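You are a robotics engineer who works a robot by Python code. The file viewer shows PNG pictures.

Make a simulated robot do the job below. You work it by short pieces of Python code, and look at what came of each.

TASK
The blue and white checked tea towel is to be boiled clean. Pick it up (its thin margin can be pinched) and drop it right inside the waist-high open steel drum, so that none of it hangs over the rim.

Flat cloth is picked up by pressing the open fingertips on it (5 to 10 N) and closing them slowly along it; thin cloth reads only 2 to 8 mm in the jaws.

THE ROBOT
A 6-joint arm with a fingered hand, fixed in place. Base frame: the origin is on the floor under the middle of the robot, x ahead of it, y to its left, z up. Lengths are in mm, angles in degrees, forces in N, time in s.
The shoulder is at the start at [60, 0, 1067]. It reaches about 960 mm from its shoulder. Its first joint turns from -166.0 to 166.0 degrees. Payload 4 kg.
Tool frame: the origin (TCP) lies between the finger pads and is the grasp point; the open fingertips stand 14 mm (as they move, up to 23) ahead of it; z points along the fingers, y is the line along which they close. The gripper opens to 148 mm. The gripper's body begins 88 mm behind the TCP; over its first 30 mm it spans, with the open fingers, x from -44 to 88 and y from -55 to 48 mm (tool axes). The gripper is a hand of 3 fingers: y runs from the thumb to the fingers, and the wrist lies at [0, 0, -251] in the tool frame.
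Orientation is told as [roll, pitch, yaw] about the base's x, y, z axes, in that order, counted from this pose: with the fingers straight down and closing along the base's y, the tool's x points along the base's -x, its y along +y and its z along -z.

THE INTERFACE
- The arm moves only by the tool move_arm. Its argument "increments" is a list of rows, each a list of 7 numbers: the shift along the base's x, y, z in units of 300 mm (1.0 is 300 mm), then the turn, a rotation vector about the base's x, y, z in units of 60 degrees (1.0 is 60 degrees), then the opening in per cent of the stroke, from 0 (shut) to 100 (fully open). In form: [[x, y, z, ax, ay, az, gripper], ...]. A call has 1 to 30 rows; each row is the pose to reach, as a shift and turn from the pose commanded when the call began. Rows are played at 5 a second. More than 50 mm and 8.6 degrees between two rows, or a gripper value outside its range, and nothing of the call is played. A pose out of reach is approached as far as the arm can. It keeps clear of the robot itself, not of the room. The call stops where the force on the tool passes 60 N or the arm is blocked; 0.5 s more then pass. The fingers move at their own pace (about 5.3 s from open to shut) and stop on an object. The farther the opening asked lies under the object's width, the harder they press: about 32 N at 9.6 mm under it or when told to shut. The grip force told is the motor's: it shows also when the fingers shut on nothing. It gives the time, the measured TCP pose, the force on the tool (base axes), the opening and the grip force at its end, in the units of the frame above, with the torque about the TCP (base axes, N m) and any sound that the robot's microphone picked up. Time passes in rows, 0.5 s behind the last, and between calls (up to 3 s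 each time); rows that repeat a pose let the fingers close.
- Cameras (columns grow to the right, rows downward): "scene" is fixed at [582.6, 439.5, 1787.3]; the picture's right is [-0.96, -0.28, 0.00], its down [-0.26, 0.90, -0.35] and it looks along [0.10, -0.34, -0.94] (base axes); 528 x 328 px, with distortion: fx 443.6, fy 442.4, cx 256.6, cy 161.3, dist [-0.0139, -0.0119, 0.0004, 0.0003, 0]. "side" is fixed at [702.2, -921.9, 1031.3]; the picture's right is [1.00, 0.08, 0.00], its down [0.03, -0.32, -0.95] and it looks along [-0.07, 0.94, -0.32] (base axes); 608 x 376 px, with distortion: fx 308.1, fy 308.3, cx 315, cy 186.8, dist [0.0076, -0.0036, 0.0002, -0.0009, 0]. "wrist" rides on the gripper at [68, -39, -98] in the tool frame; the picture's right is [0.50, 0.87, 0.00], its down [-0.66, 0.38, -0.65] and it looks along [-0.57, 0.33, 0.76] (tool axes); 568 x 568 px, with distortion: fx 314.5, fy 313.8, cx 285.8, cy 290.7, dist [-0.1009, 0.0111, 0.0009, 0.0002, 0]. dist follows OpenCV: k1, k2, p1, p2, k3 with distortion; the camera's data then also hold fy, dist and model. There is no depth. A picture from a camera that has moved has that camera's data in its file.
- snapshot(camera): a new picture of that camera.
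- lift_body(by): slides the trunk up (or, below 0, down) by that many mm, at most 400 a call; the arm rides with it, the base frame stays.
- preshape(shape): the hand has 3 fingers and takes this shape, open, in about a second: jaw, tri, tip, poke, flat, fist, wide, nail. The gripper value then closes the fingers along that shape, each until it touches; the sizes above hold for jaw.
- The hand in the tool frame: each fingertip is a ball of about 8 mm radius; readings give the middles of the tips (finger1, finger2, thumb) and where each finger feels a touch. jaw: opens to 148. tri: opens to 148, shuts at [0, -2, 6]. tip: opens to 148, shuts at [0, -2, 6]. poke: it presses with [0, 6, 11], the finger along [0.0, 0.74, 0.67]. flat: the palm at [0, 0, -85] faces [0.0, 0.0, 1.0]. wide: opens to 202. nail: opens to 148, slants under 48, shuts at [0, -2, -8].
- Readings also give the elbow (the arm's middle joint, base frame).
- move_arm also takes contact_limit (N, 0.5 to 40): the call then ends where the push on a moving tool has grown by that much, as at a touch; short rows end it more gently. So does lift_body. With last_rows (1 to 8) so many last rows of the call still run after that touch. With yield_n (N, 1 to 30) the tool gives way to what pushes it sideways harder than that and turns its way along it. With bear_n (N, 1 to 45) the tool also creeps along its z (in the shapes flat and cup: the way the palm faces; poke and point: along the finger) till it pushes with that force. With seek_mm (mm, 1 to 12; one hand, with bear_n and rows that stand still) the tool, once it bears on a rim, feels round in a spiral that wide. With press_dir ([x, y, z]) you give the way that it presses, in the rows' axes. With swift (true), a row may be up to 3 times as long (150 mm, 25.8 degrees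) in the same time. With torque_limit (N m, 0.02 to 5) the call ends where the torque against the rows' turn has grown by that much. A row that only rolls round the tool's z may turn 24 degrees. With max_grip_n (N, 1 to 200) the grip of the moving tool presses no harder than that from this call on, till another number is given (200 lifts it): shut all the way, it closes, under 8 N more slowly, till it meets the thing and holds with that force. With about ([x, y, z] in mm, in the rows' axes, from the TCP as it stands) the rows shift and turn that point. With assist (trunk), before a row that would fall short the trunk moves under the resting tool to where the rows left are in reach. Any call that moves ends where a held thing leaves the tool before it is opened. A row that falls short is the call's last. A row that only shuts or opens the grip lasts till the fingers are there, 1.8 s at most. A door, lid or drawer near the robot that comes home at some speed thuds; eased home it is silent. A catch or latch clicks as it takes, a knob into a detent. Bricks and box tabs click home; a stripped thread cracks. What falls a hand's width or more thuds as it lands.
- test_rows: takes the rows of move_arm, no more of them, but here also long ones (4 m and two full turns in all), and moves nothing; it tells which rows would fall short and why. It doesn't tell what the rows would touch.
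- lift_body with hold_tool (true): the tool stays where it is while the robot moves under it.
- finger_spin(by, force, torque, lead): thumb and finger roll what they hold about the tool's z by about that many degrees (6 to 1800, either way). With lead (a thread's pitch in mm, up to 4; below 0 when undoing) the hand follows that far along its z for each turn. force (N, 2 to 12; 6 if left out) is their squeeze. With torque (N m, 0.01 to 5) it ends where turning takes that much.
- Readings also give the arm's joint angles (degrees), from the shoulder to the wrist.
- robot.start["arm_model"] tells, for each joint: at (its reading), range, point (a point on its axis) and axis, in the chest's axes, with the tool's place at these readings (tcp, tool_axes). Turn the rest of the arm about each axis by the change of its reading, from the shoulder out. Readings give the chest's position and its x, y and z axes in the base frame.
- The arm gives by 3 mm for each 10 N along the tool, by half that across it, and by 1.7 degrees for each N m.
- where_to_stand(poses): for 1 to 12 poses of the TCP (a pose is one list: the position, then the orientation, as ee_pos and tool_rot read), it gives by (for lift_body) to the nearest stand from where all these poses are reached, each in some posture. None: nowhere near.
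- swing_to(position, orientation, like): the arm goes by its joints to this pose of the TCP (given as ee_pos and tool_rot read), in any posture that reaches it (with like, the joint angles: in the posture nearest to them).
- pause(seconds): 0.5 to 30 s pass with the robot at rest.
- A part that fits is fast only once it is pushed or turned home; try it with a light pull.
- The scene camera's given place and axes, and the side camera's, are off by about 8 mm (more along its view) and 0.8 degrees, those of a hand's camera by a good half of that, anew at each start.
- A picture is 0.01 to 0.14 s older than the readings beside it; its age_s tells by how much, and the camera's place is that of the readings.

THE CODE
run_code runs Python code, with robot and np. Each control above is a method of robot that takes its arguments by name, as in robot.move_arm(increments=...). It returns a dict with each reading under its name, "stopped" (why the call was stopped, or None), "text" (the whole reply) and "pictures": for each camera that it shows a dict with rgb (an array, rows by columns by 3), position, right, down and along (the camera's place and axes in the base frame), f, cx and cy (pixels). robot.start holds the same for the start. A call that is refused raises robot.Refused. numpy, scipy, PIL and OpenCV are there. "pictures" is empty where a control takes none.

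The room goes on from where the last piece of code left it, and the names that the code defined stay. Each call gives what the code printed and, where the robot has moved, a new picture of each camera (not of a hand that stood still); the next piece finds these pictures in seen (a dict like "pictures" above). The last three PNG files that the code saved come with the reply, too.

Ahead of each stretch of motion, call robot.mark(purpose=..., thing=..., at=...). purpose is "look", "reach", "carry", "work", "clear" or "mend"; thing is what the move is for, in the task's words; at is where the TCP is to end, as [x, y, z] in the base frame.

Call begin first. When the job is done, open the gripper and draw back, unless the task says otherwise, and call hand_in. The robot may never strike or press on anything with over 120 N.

Request:
begin()

```text
The code runs in /workdir/runs/start0.
time_s: 0.0
ee_pos: [512.9, -89.2, 1070.9]
tool_rot: [0.1, 0.0, -0.1]
contact_force: [-0.3, 1.4, -0.1]
wrist_torque: [-0.03, 0.0, 0.0]
finger_gap: 148.0
gripper_force: 0.0
shape: jaw
fingertips: [[71.6, 40.6, 5.7], [-71.4, 41.8, 5.9], [-0.1, -81.8, 6.1]]
joint angles: [11.2, 19.2, 0.0, 96.9, -21.1, 75.3, -122.3]
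elbow: [220.1, -33.3, 1423.3]
trunk travel left (down, up): [-498.0, 92.0]
chest position: [1.4, 0.6, 1066.8]
chest axes: [[1.0, 0.0004, -0.0004], [-0.0004, 1.0, -0.0002], [0.0004, 0.0002, 1.0]]
at 0 s; pictures: scene, wrist, side
```

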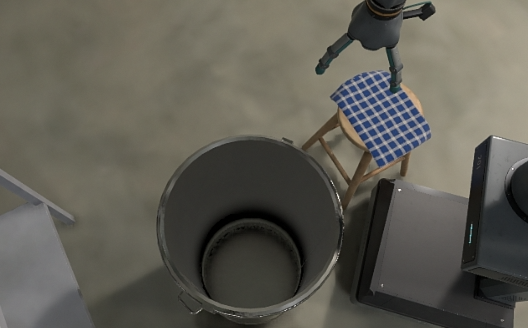

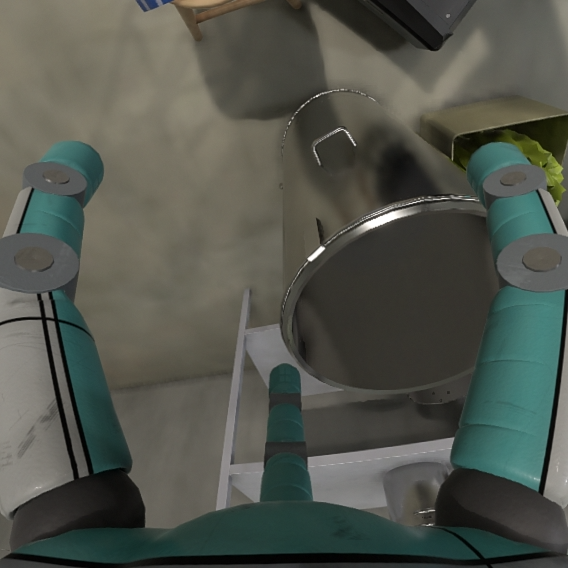

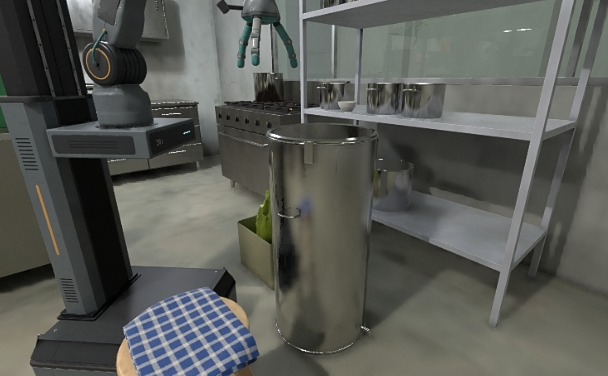

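```python
from PIL import Image
import cv2
print(robot.start.keys())
print(robot.start['text'])
print(robot.start['arm_model'])
P=robot.start['pictures']
for k,v in P.items():
    print(k,{a:b for a,b in v.items() if a!='rgb'})
def crop(p,box,s,name):
    im=Image.fromarray(np.asarray(p['rgb']).astype(np.uint8)).crop(box)
    im=im.resize((im.width*s,im.height*s),Image.BICUBIC); im.save(name)
crop(P['scene'],(290,40,460,220),6,'a.png')
crop(P['side'],(100,260,280,376),6,'b.png')
crop(P['scene'],(140,110,370,328),4,'c.png')
```

```text
dict_keys(['stopped', 'text', 'time_s', 'ee_pos', 'tool_rot', 'contact_force', 'wrist_torque', 'finger_gap', 'gripper_force', 'shape', 'fingertips', 'joint angles', 'elbow', 'trunk travel left (down, up)', 'chest position', 'chest axes', 'pictures', 'arm_model'])
time_s: 0.0
ee_pos: [512.9, -89.2, 1070.9]
tool_rot: [0.1, 0.0, -0.1]
contact_force: [-0.3, 1.4, -0.1]
wrist_torque: [-0.03, 0.0, 0.0]
finger_gap: 148.0
gripper_force: 0.0
shape: jaw
fingertips: [[71.6, 40.6, 5.7], [-71.4, 41.8, 5.9], [-0.1, -81.8, 6.1]]
joint angles: [11.2, 19.2, 0.0, 96.9, -21.1, 75.3, -122.3]
elbow: [220.1, -33.3, 1423.3]
trunk travel left (down, up): [-498.0, 92.0]
chest position: [1.4, 0.6, 1066.8]
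chest axes: [[1.0, 0.0004, -0.0004], [-0.0004, 1.0, -0.0002], [0.0004, 0.0002, 1.0]]
{'at': [11.19, 19.17, 0.0, 96.94, -21.1, 75.31, -122.3], 'range': [[-164.0, 164.0], [-84.0, 118.0], [0.0, 0.0], [2.0, 147.0], [-164.0, 164.0], [-164.0, 164.0], [-172.0, 172.0]], 'point': [[59.7, -0.2, -165.5], [59.6, -0.2, 0.5], [97.5, -7.8, 111.7], [220.7, -32.2, 358.6], [324.8, -52.8, 348.5], [511.7, -89.7, 255.2], [511.7, -89.7, 185.2]], 'axis': [[0.0004, 0.0002, -1.0], [0.1941, 0.981, 0.0003], [0.0, 0.0, 0.0], [0.1941, 0.981, 0.0003], [0.881, -0.1742, -0.4398], [0.463, 0.7321, -0.4997], [0.0005, 0.0003, -1.0]], 'slides': [False, False, False, False, False, False, False], 'tcp': [511.8, -89.7, 4.5], 'tool_axes': [[-1.0, -0.0001, -0.0005], [-0.0001, 1.0, 0.0003], [0.0005, 0.0003, -1.0]]}
scene {'position': array([ 582.6,  439.5, 1787.3]), 'right': array([-0.9606, -0.278 ,  0.    ]), 'down': array([-0.2602,  0.8993, -0.3515]), 'along': array([ 0.0977, -0.3376, -0.9362]), 'f': 443.6, 'cx': 256.6, 'cy': 161.3, 'fy': 442.4, 'dist': array([-0.0139, -0.0119,  0.0004,  0.0003,  0.    ]), 'model': 'radial', 'age_s': 0.104}
wrist {'position': array([ 444. , -127.1, 1168.9]), 'right': array([-5.005e-01,  8.657e-01, -8.000e-04]), 'down': array([0.6543, 0.3789, 0.6545]), 'along': array([ 0.567 ,  0.3271, -0.7561]), 'f': 314.5, 'cx': 285.8, 'cy': 290.7, 'fy': 313.8, 'dist': array([-0.1009,  0.0111,  0.0009,  0.0002,  0.    ]), 'model': 'radial', 'age_s': 0.079}
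side {'position': array([ 702.2, -921.9, 1031.3]), 'right': array([0.9969, 0.0785, 0.    ]), 'down': array([ 0.0251, -0.3193, -0.9473]), 'along': array([-0.0743,  0.9444, -0.3203]), 'f': 308.1, 'cx': 315.0, 'cy': 186.8, 'fy': 308.3, 'dist': array([ 0.0076, -0.0036,  0.0002, -0.0009,  0.    ]), 'model': 'radial', 'age_s': 0.102}
at 0 s; pictures: a.png, b.png, c.png
```

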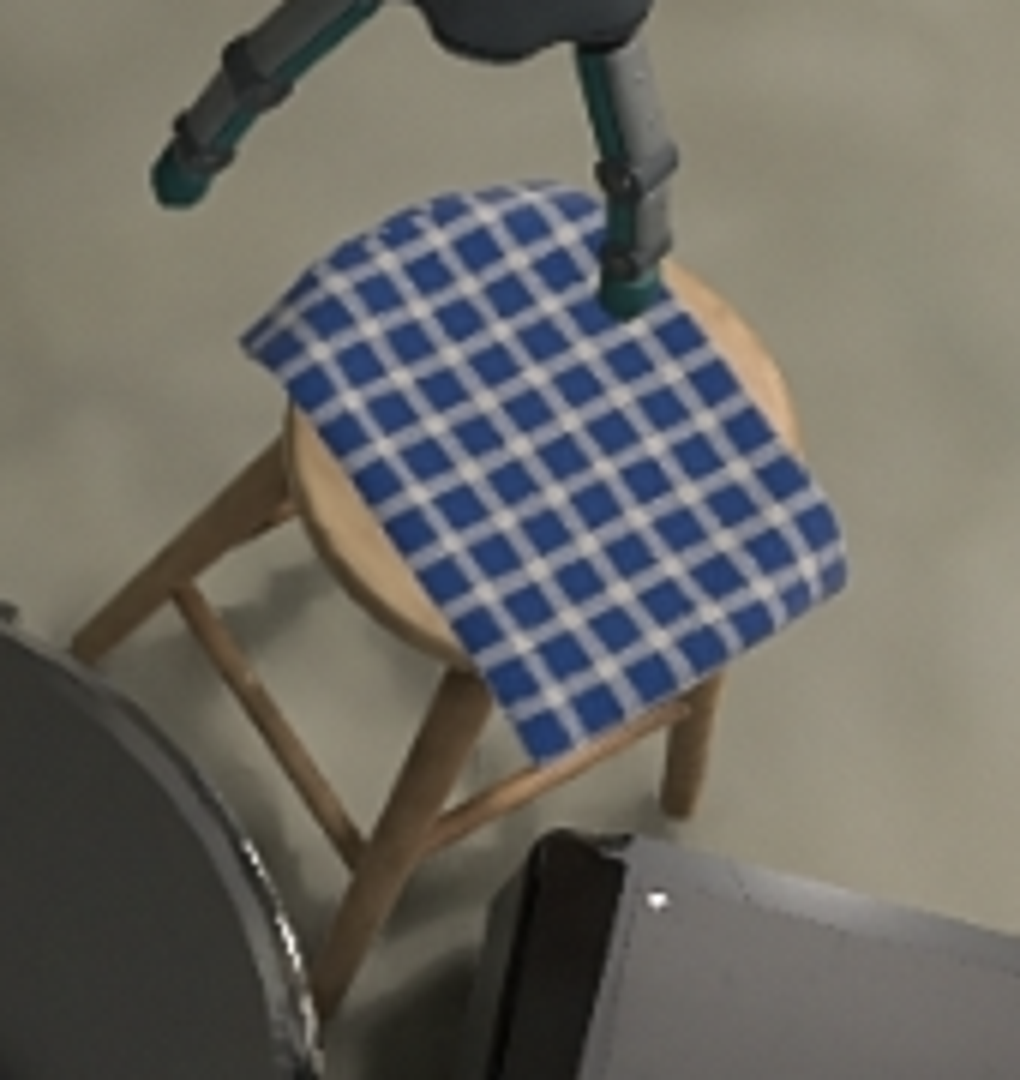

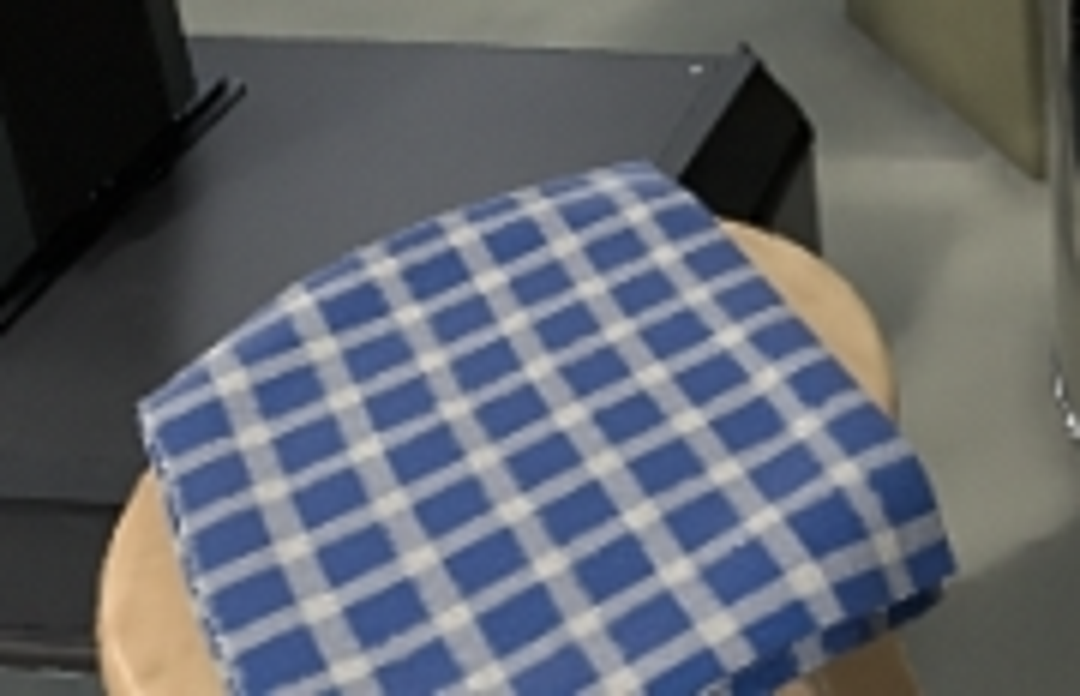

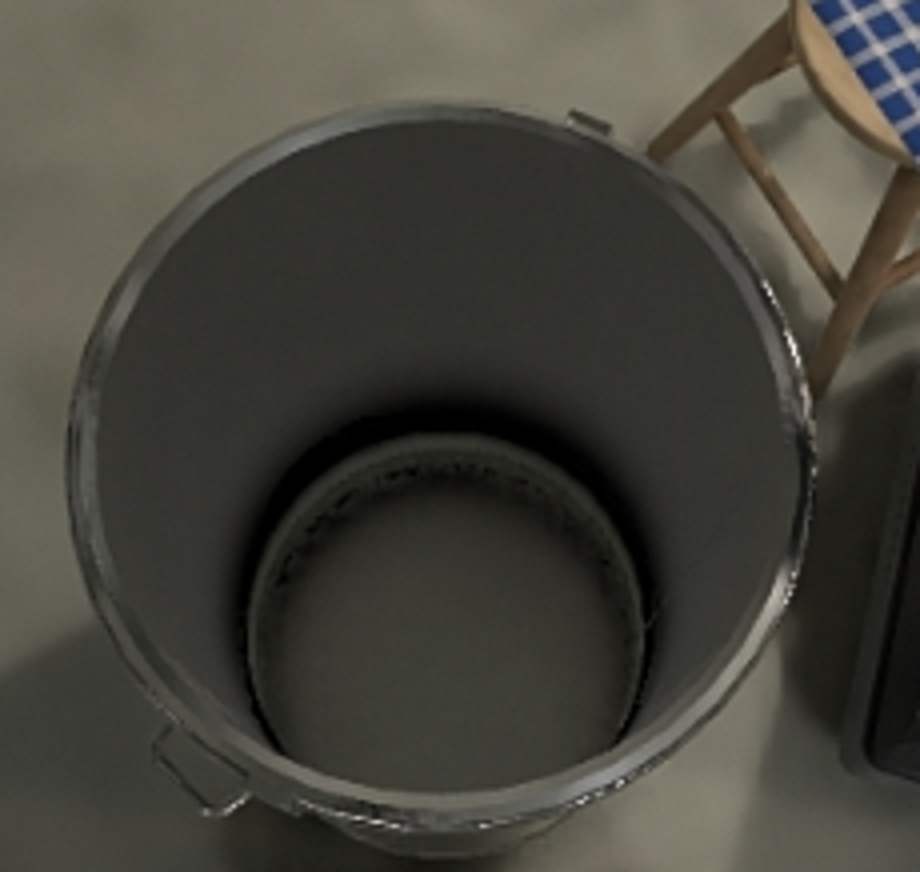

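```python
def K(p): return np.array([[p['f'],0,p['cx']],[0,p.get('fy',p['f']),p['cy']],[0,0,1.]])
def Rm(p): return np.array([p['right'],p['down'],p['along']])
def ray(p,u,v):
    x=cv2.undistortPoints(np.array([[[u,v]]],float),K(p),np.array(p['dist'],float))[0,0]
    d=Rm(p).T@np.array([x[0],x[1],1]); return np.array(p['position']),d/np.linalg.norm(d)
def onz(p,u,v,z):
    o,d=ray(p,u,v); return o+d*(z-o[2])/d[2]
def proj(p,X):
    X=np.asarray(X,float).reshape(-1,3); c=(X-np.array(p['position']))@Rm(p).T
    return cv2.projectPoints(c,np.zeros(3),np.zeros(3),K(p),np.array(p['dist'],float))[0].reshape(-1,2)
def tri(*obs):
    A=np.zeros((3,3));b=np.zeros(3);rs=[]
    for p,u,v in obs:
        o,d=ray(p,u,v);M=np.eye(3)-np.outer(d,d);A+=M;b+=M@o;rs.append((o,M))
    X=np.linalg.solve(A,b); return X,[np.linalg.norm(M@(X-o)) for o,M in rs]
def ortho(p,z,x0,x1,y0,y1,s=2):
    xs=np.arange(x0,x1,1/s);ys=np.arange(y1,y0,-1/s)
    X,Y=np.meshgrid(xs,ys);uv=proj(p,np.stack([X,Y,np.full_like(X,z)],-1)).reshape(X.shape+(2,)).astype(np.float32)
    return cv2.remap(np.asarray(p['rgb']).astype(np.uint8),uv[...,0],uv[...,1],cv2.INTER_CUBIC)
S=P['scene'];D=P['side'];W=P['wrist']
a=lambda x,y:(290+(x+.5)/6-.5,40+(y+.5)/6-.5)
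b=lambda x,y:(100+(x+.5)/6-.5,260+(y+.5)/6-.5)
print(tri((S,*a(538,765)),(D,*b(645,163))))
print(tri((S,*a(240,345)),(D,*b(955,575))))
print(tri((S,*a(845,585)),(D,*b(140,405))))
from scipy.optimize import least_squares
c=lambda x,y:(140+(x+.5)/4-.5,110+(y+.5)/4-.5)
rimS=[c(*q) for q in [(430,100),(68,450),(817,470),(440,832),(200,180),(700,198),(150,690),(730,705)]]
for z in (800,850,900):
    pts=np.array([onz(S,u,v,z) for u,v in rimS])
    r=least_squares(lambda q:np.hypot(pts[:,0]-q[0],pts[:,1]-q[1])-q[2],[600,200,200])
    t=np.linspace(0,2*np.pi,200);q=r.x
    uv=proj(D,np.stack([q[0]+q[2]*np.cos(t),q[1]+q[2]*np.sin(t),0*t+z],1))
    print(z,q,r.fun.round(1),uv.min(0),uv.max(0))
crop(D,(240,100,400,200),6,'c.png')
```

```text
(array([ 321.86546921, -145.83579199,  432.49439816]), [np.float64(14.060745898646202), np.float64(14.06074589864613)])
(array([ 535.57600519, -362.00765196,  412.23375706]), [np.float64(12.093187907772343), np.float64(12.093187907772334)])
(array([ 169.30140671, -310.8455728 ,  420.09181549]), [np.float64(18.508576654426534), np.float64(18.50857665442654)])
800 [660.36044758 222.26513554 211.84679076] [-1.8  0.2 -0.1 -0.3  2.8 -0.8 -1.9  1.9] [270.88118572 137.97563709] [385.46793542 161.21749317]
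850 [656.42241215 233.26659729 201.11819809] [-1.7  0.2 -0.1 -0.3  2.7 -0.7 -1.8  1.8] [272.78820353 126.49318691] [381.92309152 143.90446719]
900 [652.48437674 244.26805903 190.38960543] [-1.6  0.2 -0.1 -0.3  2.5 -0.7 -1.7  1.7] [274.70674518 114.73942131] [378.35770772 126.75961226]
at 0 s; pictures: c.png
```

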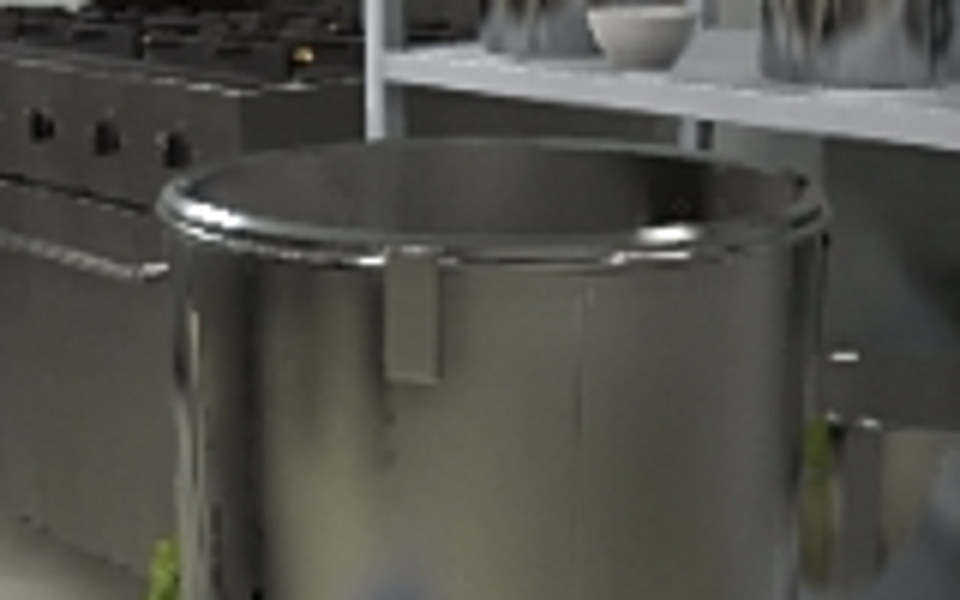

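```python
from scipy.spatial.transform import Rotation as Ro
R0=np.diag([-1.,1,-1])
def Rtool(rot): return Ro.from_euler('xyz',rot,degrees=True).as_matrix()@R0
st=robot.start
tips=np.array(st['ee_pos'])+np.array(st['fingertips'])@Rtool(st['tool_rot']).T
print(tips); print(proj(S,tips),proj(D,tips),proj(W,tips))
def over(p,box,s,name,pts):
    im=Image.fromarray(np.asarray(p['rgb']).astype(np.uint8)).crop(box)
    im=np.array(im.resize((im.width*s,im.height*s),Image.BICUBIC))
    for u,v in proj(p,pts):
        if abs(u)<5000 and abs(v)<5000: cv2.circle(im,(int((u-box[0]+.5)*s),int((v-box[1]+.5)*s)),2,(255,0,0),-1)
    Image.fromarray(im).save(name)
t=np.linspace(0,2*np.pi,60)
rim=np.stack([655+200*np.cos(t),234+200*np.sin(t),0*t+855],1)
over(D,(200,0,400,160),5,'a.png',np.vstack([tips,rim]))
over(W,(0,0,568,568),2,'b.png',np.vstack([tips,rim]))
Image.fromarray(np.hstack([ortho(S,450,100,600,-600,-100,1.5),ortho(D,450,100,600,-600,-100,1.5)])).save('c.png')
```

```text
[[ 441.37098664  -48.46520981 1065.27086901]
 [ 584.37286384  -47.51444635 1065.07296371]
 [ 512.85725079 -170.98927887 1064.65724143]]
[[401.86132848  82.15881921]
 [327.0650208   64.30441137]
 [376.17375606  21.88234698]] [[244.04818863  69.12162937]
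 [296.67866718  69.11267753]
 [258.73921993  67.16941937]] [[486.52759321 176.29790417]
 [283.64299418 382.08753371]
 [ 79.28178357 177.53363997]]
at 0 s; pictures: a.png, b.png, c.png
```

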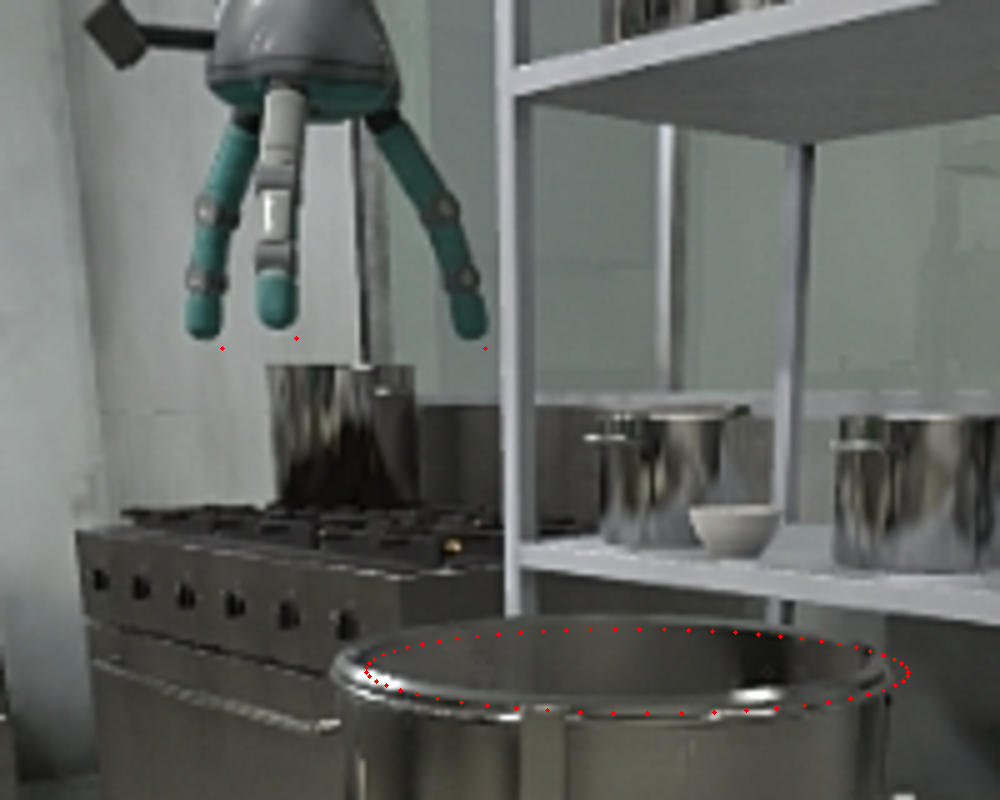

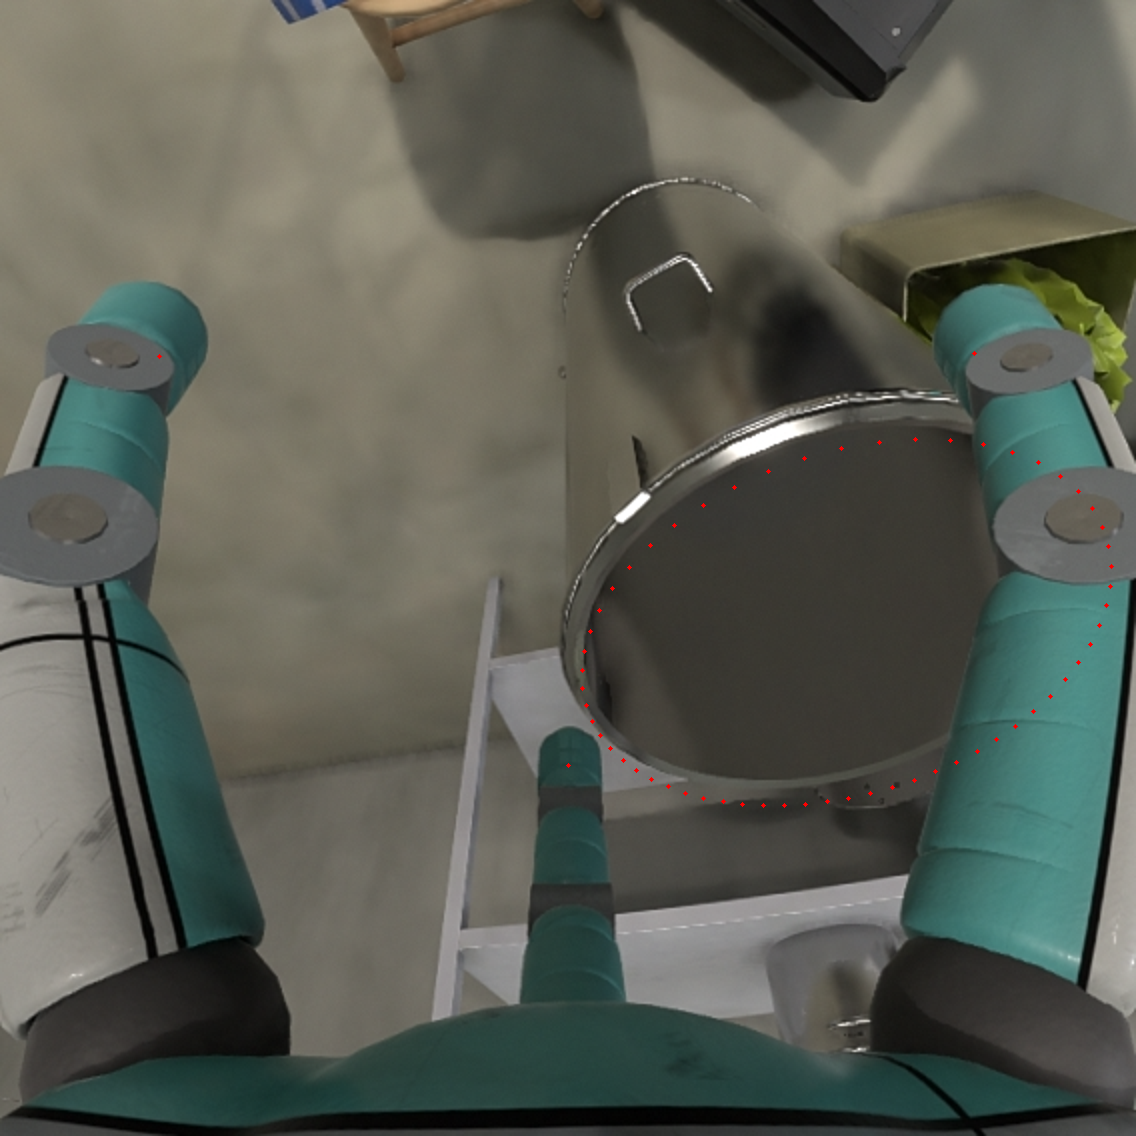

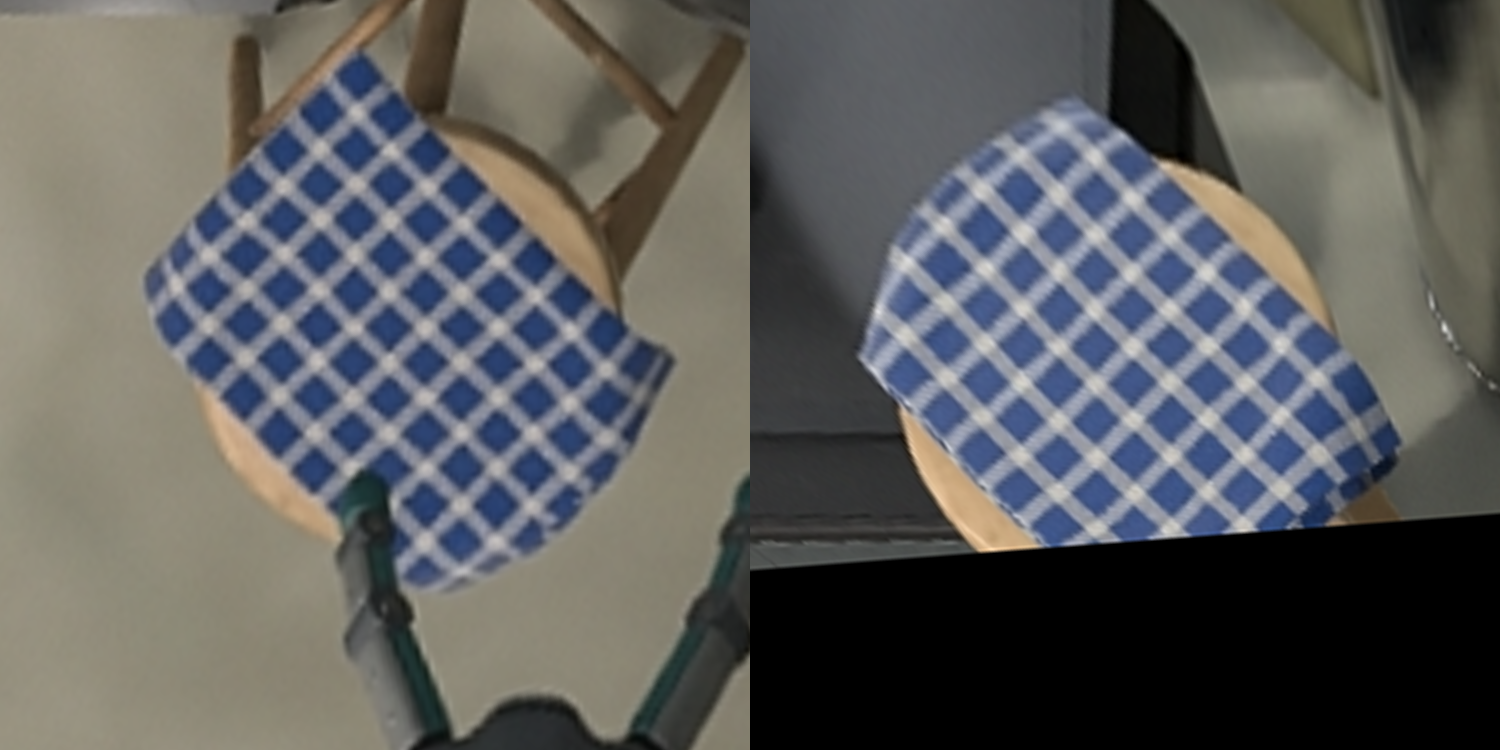

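```python
def avg(cam,n=6):
    ps=[robot.snapshot(camera=cam)['pictures'][cam] for _ in range(n)]
    q=dict(ps[0]); q['rgb']=np.mean([np.asarray(p['rgb'],float) for p in ps],0); return q
Sa=avg('scene');Da=avg('side')
crop(Da,(110,280,270,376),9,'a.png')
over(Sa,(305,35,445,175),8,'b.png',tips)
crop(W,(110,0,330,60),6,'c.png')
```

```text
at 0 s; pictures: a.png, b.png, c.png
```

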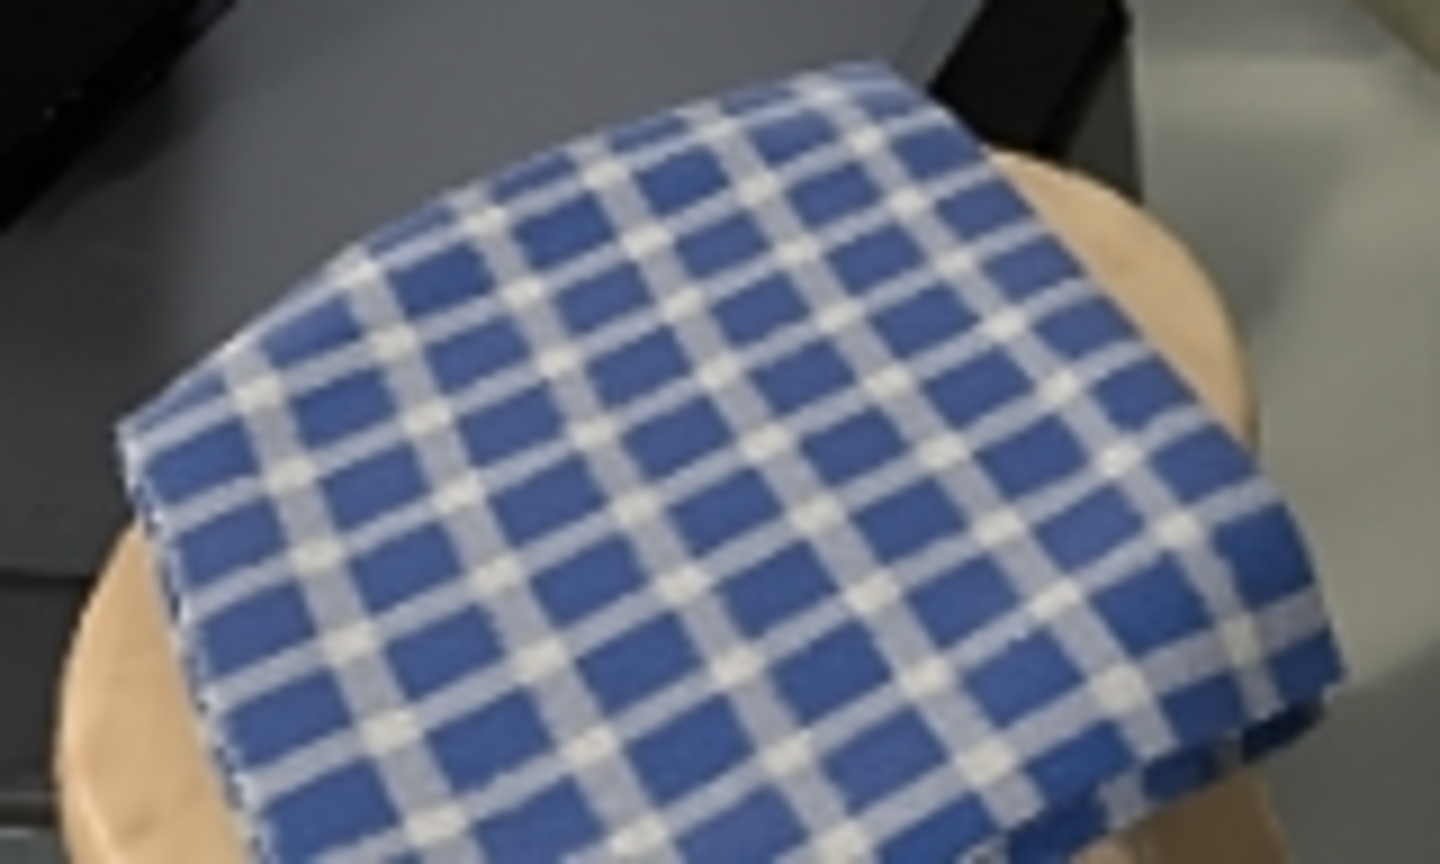

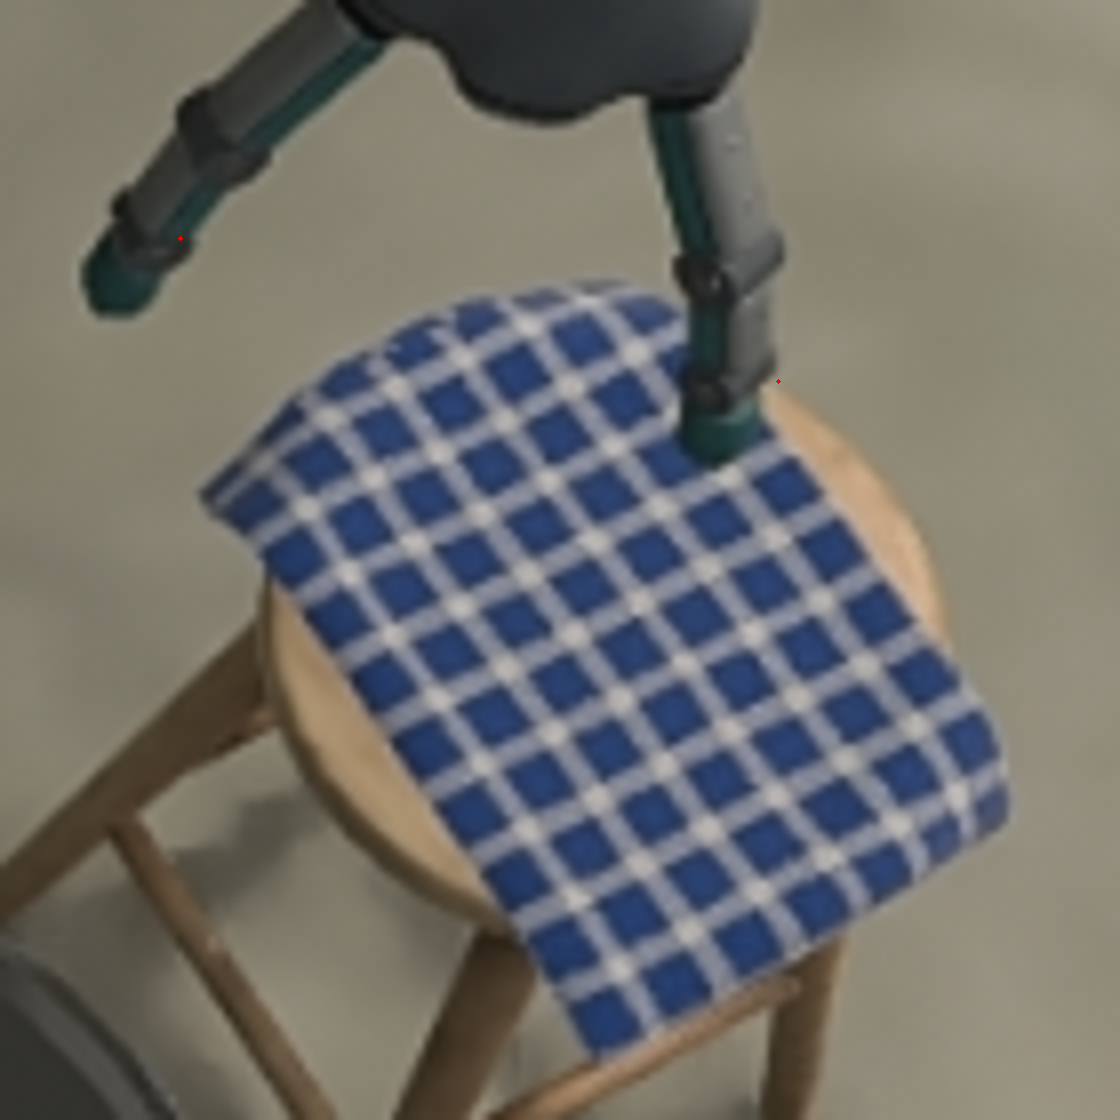

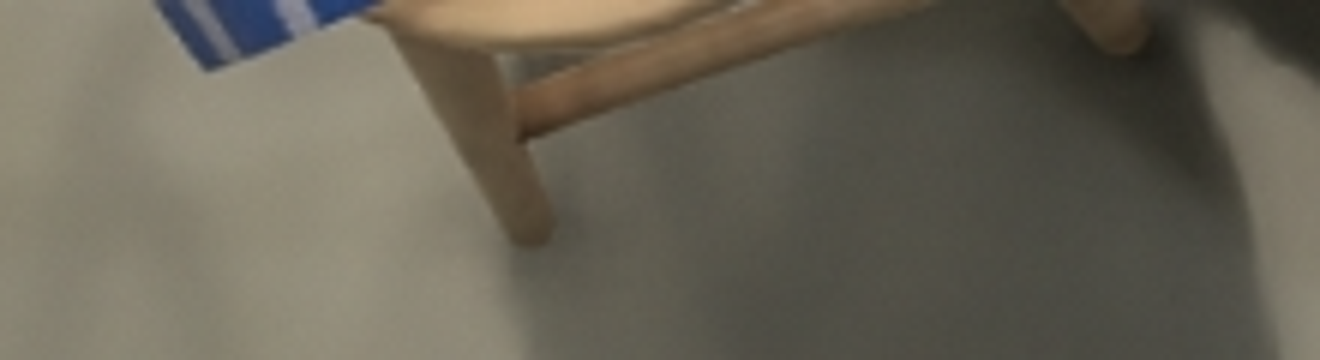

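```python
fs=lambda x,y:(305+x/8-.5,35+y/8-.5)
fd=lambda x,y:(110+x/9-.5,280+y/9-.5)
gS=[(527,830),(597,797),(665,762),(733,728),(797,695),(862,663),(437,700),(507,667),(575,635),(642,602),(708,570),(773,538),(350,572),(415,542),(482,510),(550,478),(615,447)]
gD=[(908,200),(797,250),(683,303),(558,360),(428,417),(290,475),(1003,325),(888,383),(765,443),(635,507),(497,575),(352,640),(1118,457),(997,525),(873,593),(735,665),(592,745)]
ij=[(3,j) for j in range(1,7)]+[(5,j) for j in range(1,7)]+[(7,j) for j in range(1,6)]
gS=np.array([fs(*q) for q in gS]);gD=np.array([fd(*q) for q in gD]);ij=np.array(ij,float)
tS=np.array([(394.3,87.6),(319.5,69.5)]);tD=np.array([(240.1,63.5),(293.3,63.7),(254.9,61.1)])
rimW=np.array([(560,650),(600,535),(700,450),(800,403),(900,388),(780,792),(900,775),(660,775)])/2-.25
rimD=np.array([(240+x/6-.5,100+y/6-.5) for x,y in [(155,207),(830,207),(490,140),(490,258)]])
def adj(p,e):
    q=dict(p);R=Ro.from_rotvec(np.radians(e[3:6])).as_matrix()
    q['position']=np.array(p['position'])+e[:3]
    for k in('right','down','along'):q[k]=R@np.array(p[k])
    return q
tt=np.linspace(0,2*np.pi,3000)
def grid(g,ij):
    c,s=np.cos(g[3]),np.sin(g[3])
    u=(ij[:,0]-5)*g[4];v=(ij[:,1]-3.5)*g[5]
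    return np.stack([g[0]+u*c+v*s,g[1]+u*s-v*c,0*u+g[2]],1)
def sd(p,C,pts):
    uv=proj(p,C).astype(np.float32).reshape(-1,1,2)
    out=[]
    for q in pts:
        d=np.linalg.norm(uv[:,0]-q,axis=1);i=d.argmin();U=proj(p,C[[i-3,i,(i+3)%len(C)]])
        tg=U[2]-U[0];tg/=np.linalg.norm(tg);w=q-U[1];out.append(tg[0]*w[1]-tg[1]*w[0])
    return np.array(out)
def res(x):
    s,d,w=adj(S,x[:6]),adj(D,x[6:12]),adj(W,x[12:18]);g=x[18:24];r=x[24:28]
    G=grid(g,ij);C=np.stack([r[0]+r[3]*np.cos(tt),r[1]+r[3]*np.sin(tt),0*tt+r[2]],1)
    pr=np.array([8,8,8,.8,.8,.8])
    return np.concatenate([x[:6]/pr,x[6:12]/pr,x[12:18]/pr/.55,(proj(s,G)-gS).ravel()/.5,(proj(d,G)-gD).ravel()/.5,
      (proj(s,tips[:2])-tS).ravel(),(proj(d,tips)-tD).ravel(),sd(s,C,np.array(rimS)),sd(w,C,rimW)/1.5,sd(d,C,rimD)])
x0=np.r_[np.zeros(18),360,-310,450,-.8,33,33,640,215,855,200]
r=least_squares(res,x0,x_scale='jac',diff_step=None)
x=r.x;print(x.round(2),r.cost);print(np.sqrt(np.diag(np.linalg.inv(r.jac.T@r.jac))).round(1))
eS,eD=x[:6].copy(),x[6:12].copy()
Sc,Dc=adj(Sa,eS),adj(Da,eD)
Image.fromarray(np.hstack([ortho(Sc,x[20],100,600,-600,-100,1.5),ortho(Dc,x[20],100,600,-600,-100,1.5)])).save('c.png')
```

```text
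[-7.0500e+00 -1.0000e-01  3.0500e+00 -7.5000e-01  3.4000e-01  1.2000e-01
  7.0000e-02  5.5000e-01 -5.8200e+00 -5.1000e-01 -7.0000e-02 -5.3000e-01
  4.6300e+00  6.7800e+00 -3.4400e+00 -3.4000e-01  2.0000e-01 -4.0000e-02
  3.5654e+02 -3.5597e+02  4.5144e+02 -8.0000e-01  3.4140e+01  3.3950e+01
  6.4473e+02  2.1708e+02  8.4428e+02  2.0461e+02] 20.53448945120303
[4.8 5.1 6.3 0.3 0.3 0.4 5.3 6.4 4.7 0.3 0.3 0.3 3.2 3.  3.6 0.3 0.4 0.4
 3.7 4.3 5.2 0.  0.3 0.3 2.5 3.2 3.  1.5]
at 0 s; pictures: c.png
```

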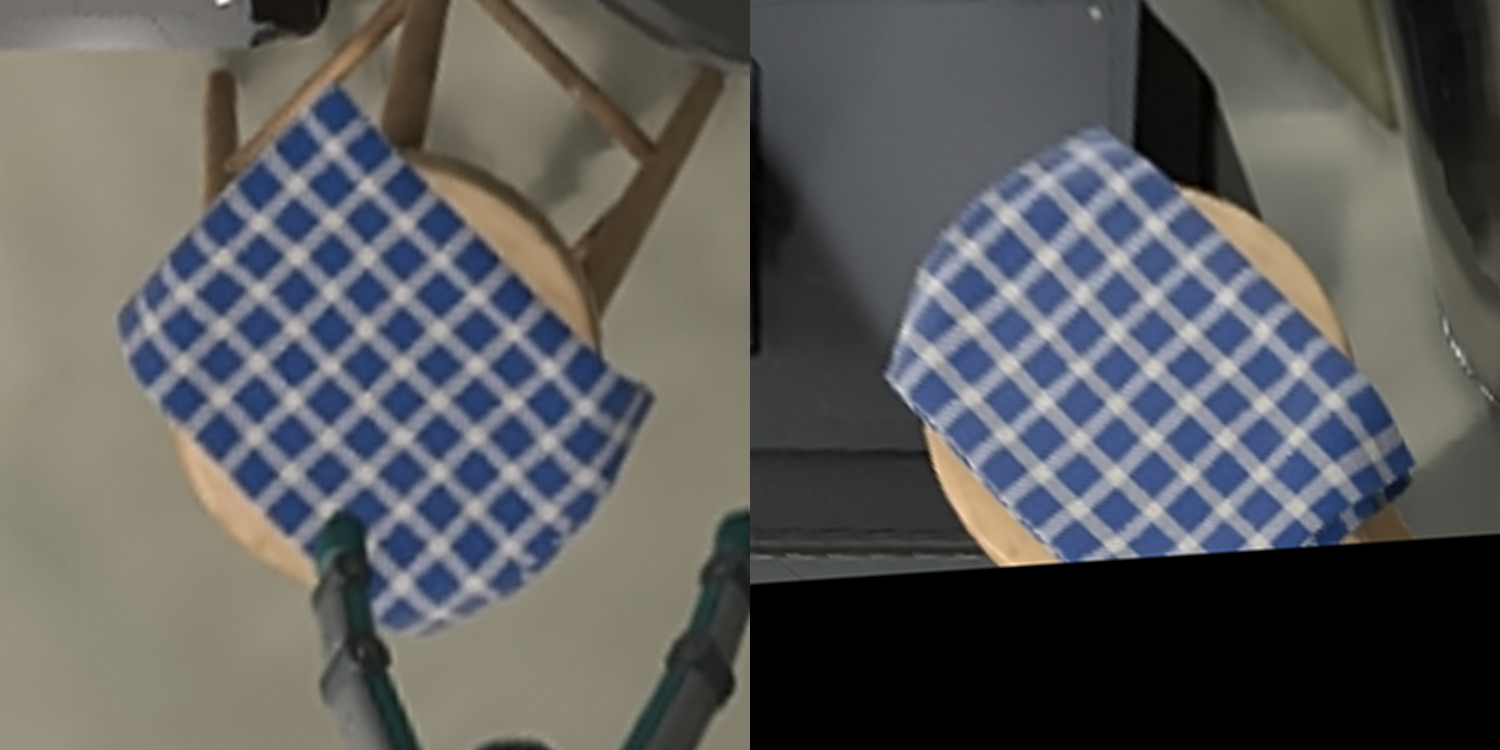

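```python
g=x[18:24]; n=np.array([-np.sin(g[3]),np.cos(g[3])]); print(n)
G=np.r_[g[:2]+n*68,g[2]]; print(G)
for uv in [(490,136),(462,268),(476,150)]: print(onz(Sc,*uv,880))
def mkrows(p0,p1,rv,g0,g1,N):
    s=np.arange(1,N+1)/N; s=(1-np.cos(np.pi*s))/2
    return [list(map(float,np.r_[(np.array(p1)-p0)*k/300,np.array(rv)*k/60,g0+(g1-g0)*k])) for k in s]
p0=np.array(st['ee_pos'])
print(robot.test_rows(increments=mkrows(p0,G+[0,0,5],[0,0,-46],100,70,22))['text'])
print(robot.where_to_stand(poses=[[*G,0,0,-46],[430,-280,1230,0,0,-35],[645,217,1230,0,0,10],[645,217,900,0,0,10]])['text'])
print(robot.where_to_stand(poses=[[*G,0,0,-46]])['text'])
print(robot.where_to_stand(poses=[[645,217,1250,0,-20,20]])['text'])
```

```text
[0.71387629 0.70027183]
[ 405.08232842 -308.35367197  451.43850047]
[ 174.62307202 -111.95107617  880.        ]
[201.39566978 203.35682137 880.        ]
[201.95038055 -67.75856742 880.        ]
every row is in reach
fingertips at the last pose, as now bent (base frame): [[385.0, -229.0, 450.0], [483.0, -331.0, 450.0], [345.0, -366.0, 450.0]]
by: None
by: -100.0
by: None
at 0 s; pictures: scene, wrist, side
```

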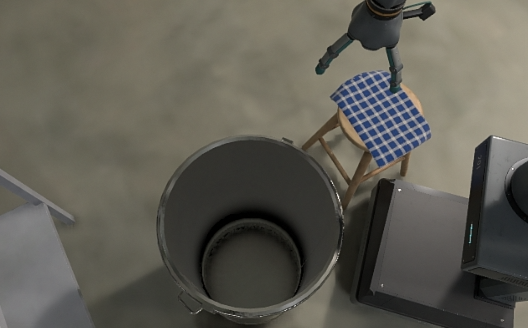

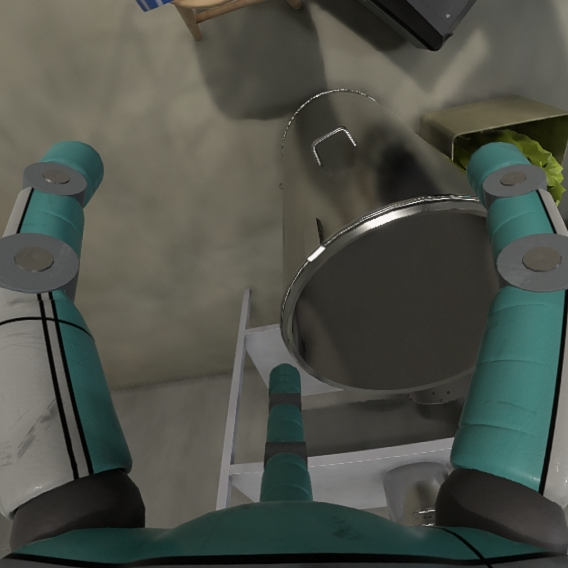

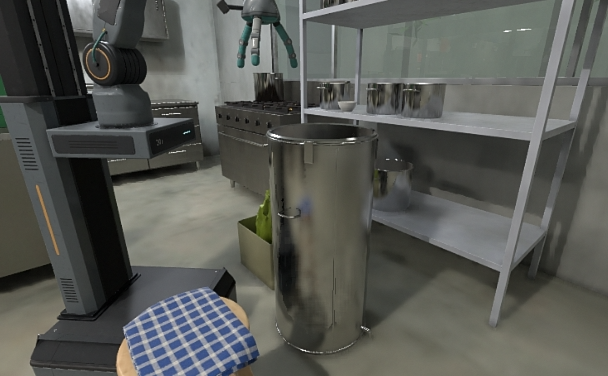

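```python
M=st['arm_model']
def fk(q,h=1066.8):
    R=np.eye(3);t=np.zeros(3);pts=[]
    for i in range(7):
        pts.append(R@np.array(M['point'][i])+t+[1.4,.6,h])
        if i==2: continue
        Ri=Ro.from_rotvec(np.radians(q[i]-M['at'][i])*np.array(M['axis'][i])).as_matrix();p=np.array(M['point'][i])
        t=t+R@(p-Ri@p);R=R@Ri
    return R@np.array(M['tcp'])+t+[1.4,.6,h],R@np.array(M['tool_axes']).T,pts
def ik(p,Rt,q0=M['at'],h=1066.8):
    def f(q):
        a,b,_=fk(q,h);return np.r_[a-p,200*Ro.from_matrix(b@Rt.T).as_rotvec(),q[2],1e-4*(q-q0)]
    r=least_squares(f,np.array(q0,float));return r.x.round(1),round(np.linalg.norm(r.fun),1)
print(ik(G+[0,0,14],Rtool([0,0,-46])))
print(robot.test_rows(increments=mkrows(p0,G+[0,0,-30],[0,0,-46],100,70,22))['text'])
for z,rot in [(1150,[0,0,20]),(1200,[0,-20,20]),(1250,[0,-25,20]),(1280,[0,-35,20]),(1350,[0,-50,20])]:
    rv=Ro.from_euler('xyz',rot,degrees=True).as_rotvec(degrees=True)
    print(z,rot,ik(np.array([645,217,z]),Rtool(rot)),robot.test_rows(increments=mkrows(p0,[645,217,z],rv,100,100,15))['text'])
```

```text
(array([ 41.9,  91.1,   0. ,  82.7,  -2. ,   7.1, -87.5]), np.float64(0.0))
every row is in reach
fingertips at the last pose, as now bent (base frame): [[385.0, -229.0, 415.0], [483.0, -331.0, 415.0], [345.0, -366.0, 415.0]]
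1150 [0, 0, 20] (array([ -20.4,   53. ,    0. ,   20. ,  -51.3,  136.4, -141. ]), np.float64(0.0)) every row is in reach
fingertips at the last pose, as now bent (base frame): [[564.0, 231.0, 1144.0], [697.0, 280.0, 1144.0], [672.0, 140.0, 1144.0]]
1200 [0, -20, 20] (array([ -20.4,   29.6,   -0. ,   58.9,  -24.7,   84.9, -114.1]), np.float64(0.0)) every row is in reach
fingertips at the last pose, as now bent (base frame): [[570.0, 233.0, 1170.0], [695.0, 279.0, 1218.0], [674.0, 140.0, 1194.0]]
1250 [0, -25, 20] (array([ -20.4,   27.2,   -0. ,   55.2,  -25.3,   86.2, -114.6]), np.float64(0.0)) every row is in reach
fingertips at the last pose, as now bent (base frame): [[572.0, 234.0, 1214.0], [693.0, 278.0, 1274.0], [675.0, 141.0, 1244.0]]
1280 [0, -35, 20] (array([ -20.5,   20.3,   -0. ,   64.9,  -19.7,   70.2, -108.8]), np.float64(0.0)) every row is in reach
fingertips at the last pose, as now bent (base frame): [[579.0, 237.0, 1234.0], [688.0, 276.0, 1316.0], [676.0, 141.0, 1275.0]]
1350 [0, -50, 20] (array([ -20.5,   13. ,   -0. ,   71. ,  -14.8,   53.7, -103.5]), np.float64(0.0)) every row is in reach
fingertips at the last pose, as now bent (base frame): [[592.0, 241.0, 1291.0], [677.0, 272.0, 1400.0], [677.0, 141.0, 1346.0]]
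at 0 s; pictures: scene, wrist, side
```

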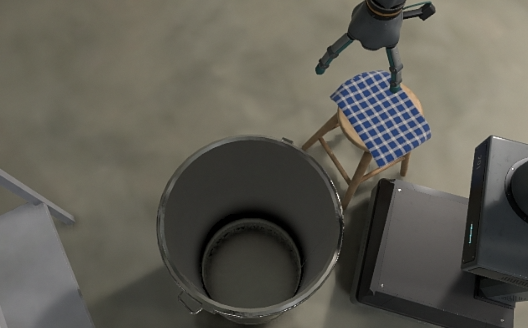

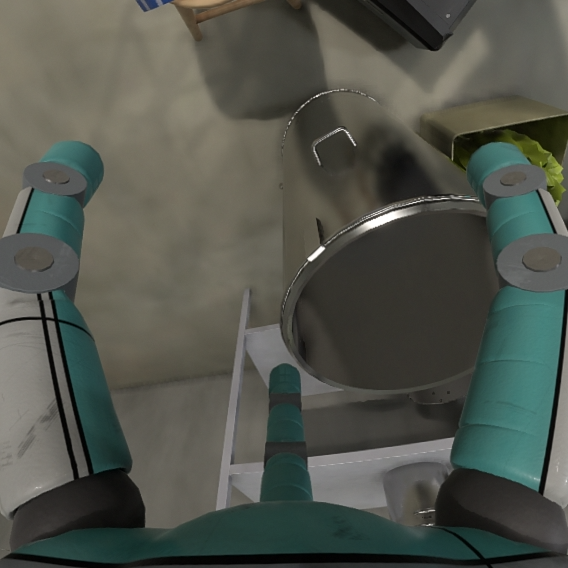

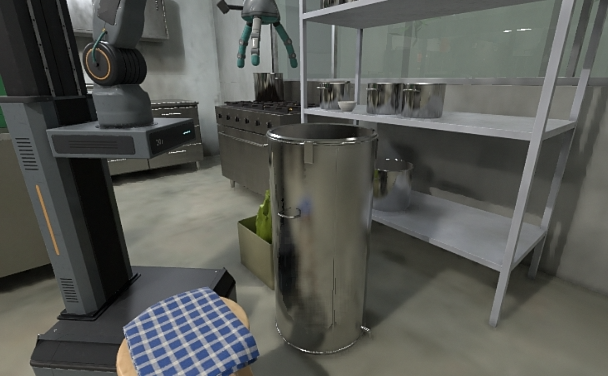

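```python
pre=np.array([G[0],G[1],505.])
robot.mark(purpose="reach",thing="blue and white checked tea towel",at=[float(G[0]),float(G[1]),468.])
r=robot.move_arm(increments=mkrows(p0,pre,[0,0,-46],100,62,21))
print(r['text'])
```

```text
time_s: 5.0
ee_pos: [404.3, -309.0, 505.0]
tool_rot: [-0.1, 0.2, -46.0]
contact_force: [1.4, 0.4, 0.0]
wrist_torque: [0.03, 0.01, -0.02]
finger_gap: 92.0
gripper_force: 0.1
shape: jaw
fingertips: [[46.5, 27.4, 5.7], [-47.1, 27.3, 6.3], [-0.2, -53.6, 6.1]]
joint angles: [41.9, 85.2, 0.0, 89.1, -2.6, 6.8, -86.7]
elbow: [355.1, -262.9, 1059.7]
joints allow a turn about the tool's z of: [260.0, -90.0]
trunk travel left (down, up): [-498.0, 92.0]
chest position: [-0.0, -0.5, 1067.4]
chest axes: [[1.0, 0.0, -0.0005], [0.0, 1.0, 0.0005], [0.0005, -0.0005, 1.0]]
at 5 s; pictures: scene, wrist, side
```

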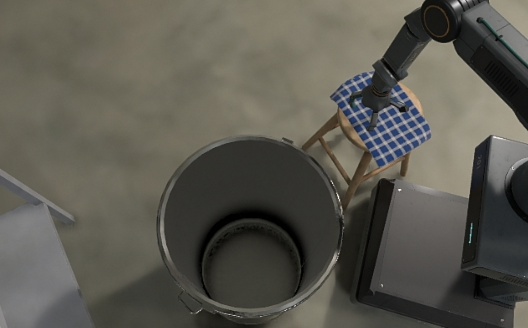

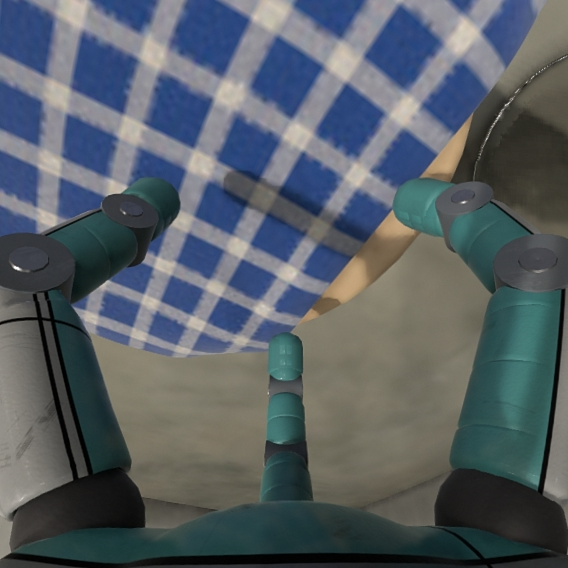

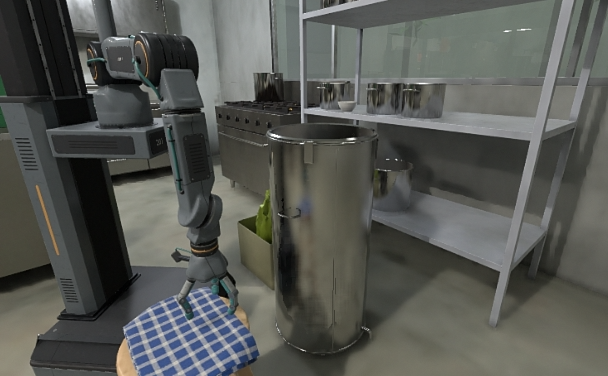

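```python
def tipsof(r): return np.array(r['ee_pos'])+np.array(r['fingertips'])@Rtool(r['tool_rot']).T
T=tipsof(r);T[:,2]=G[2];print(T)
ims=[]
for p in (seen['wrist'],Sc):
    im=ortho(p,G[2],250,550,-460,-160,2.5).copy()
    for q in T: cv2.circle(im,(int((q[0]-250)*2.5),int((-160-q[1])*2.5)),20,(255,0,0),2)
    ims.append(im)
Image.fromarray(np.hstack(ims)).save('c.png')
```

```text
[[ 391.68736946 -256.50977087  451.43850047]
 [ 456.63285519 -323.90825302  451.43850047]
 [ 365.86015332 -346.36981275  451.43850047]]
at 5 s; pictures: c.png
```

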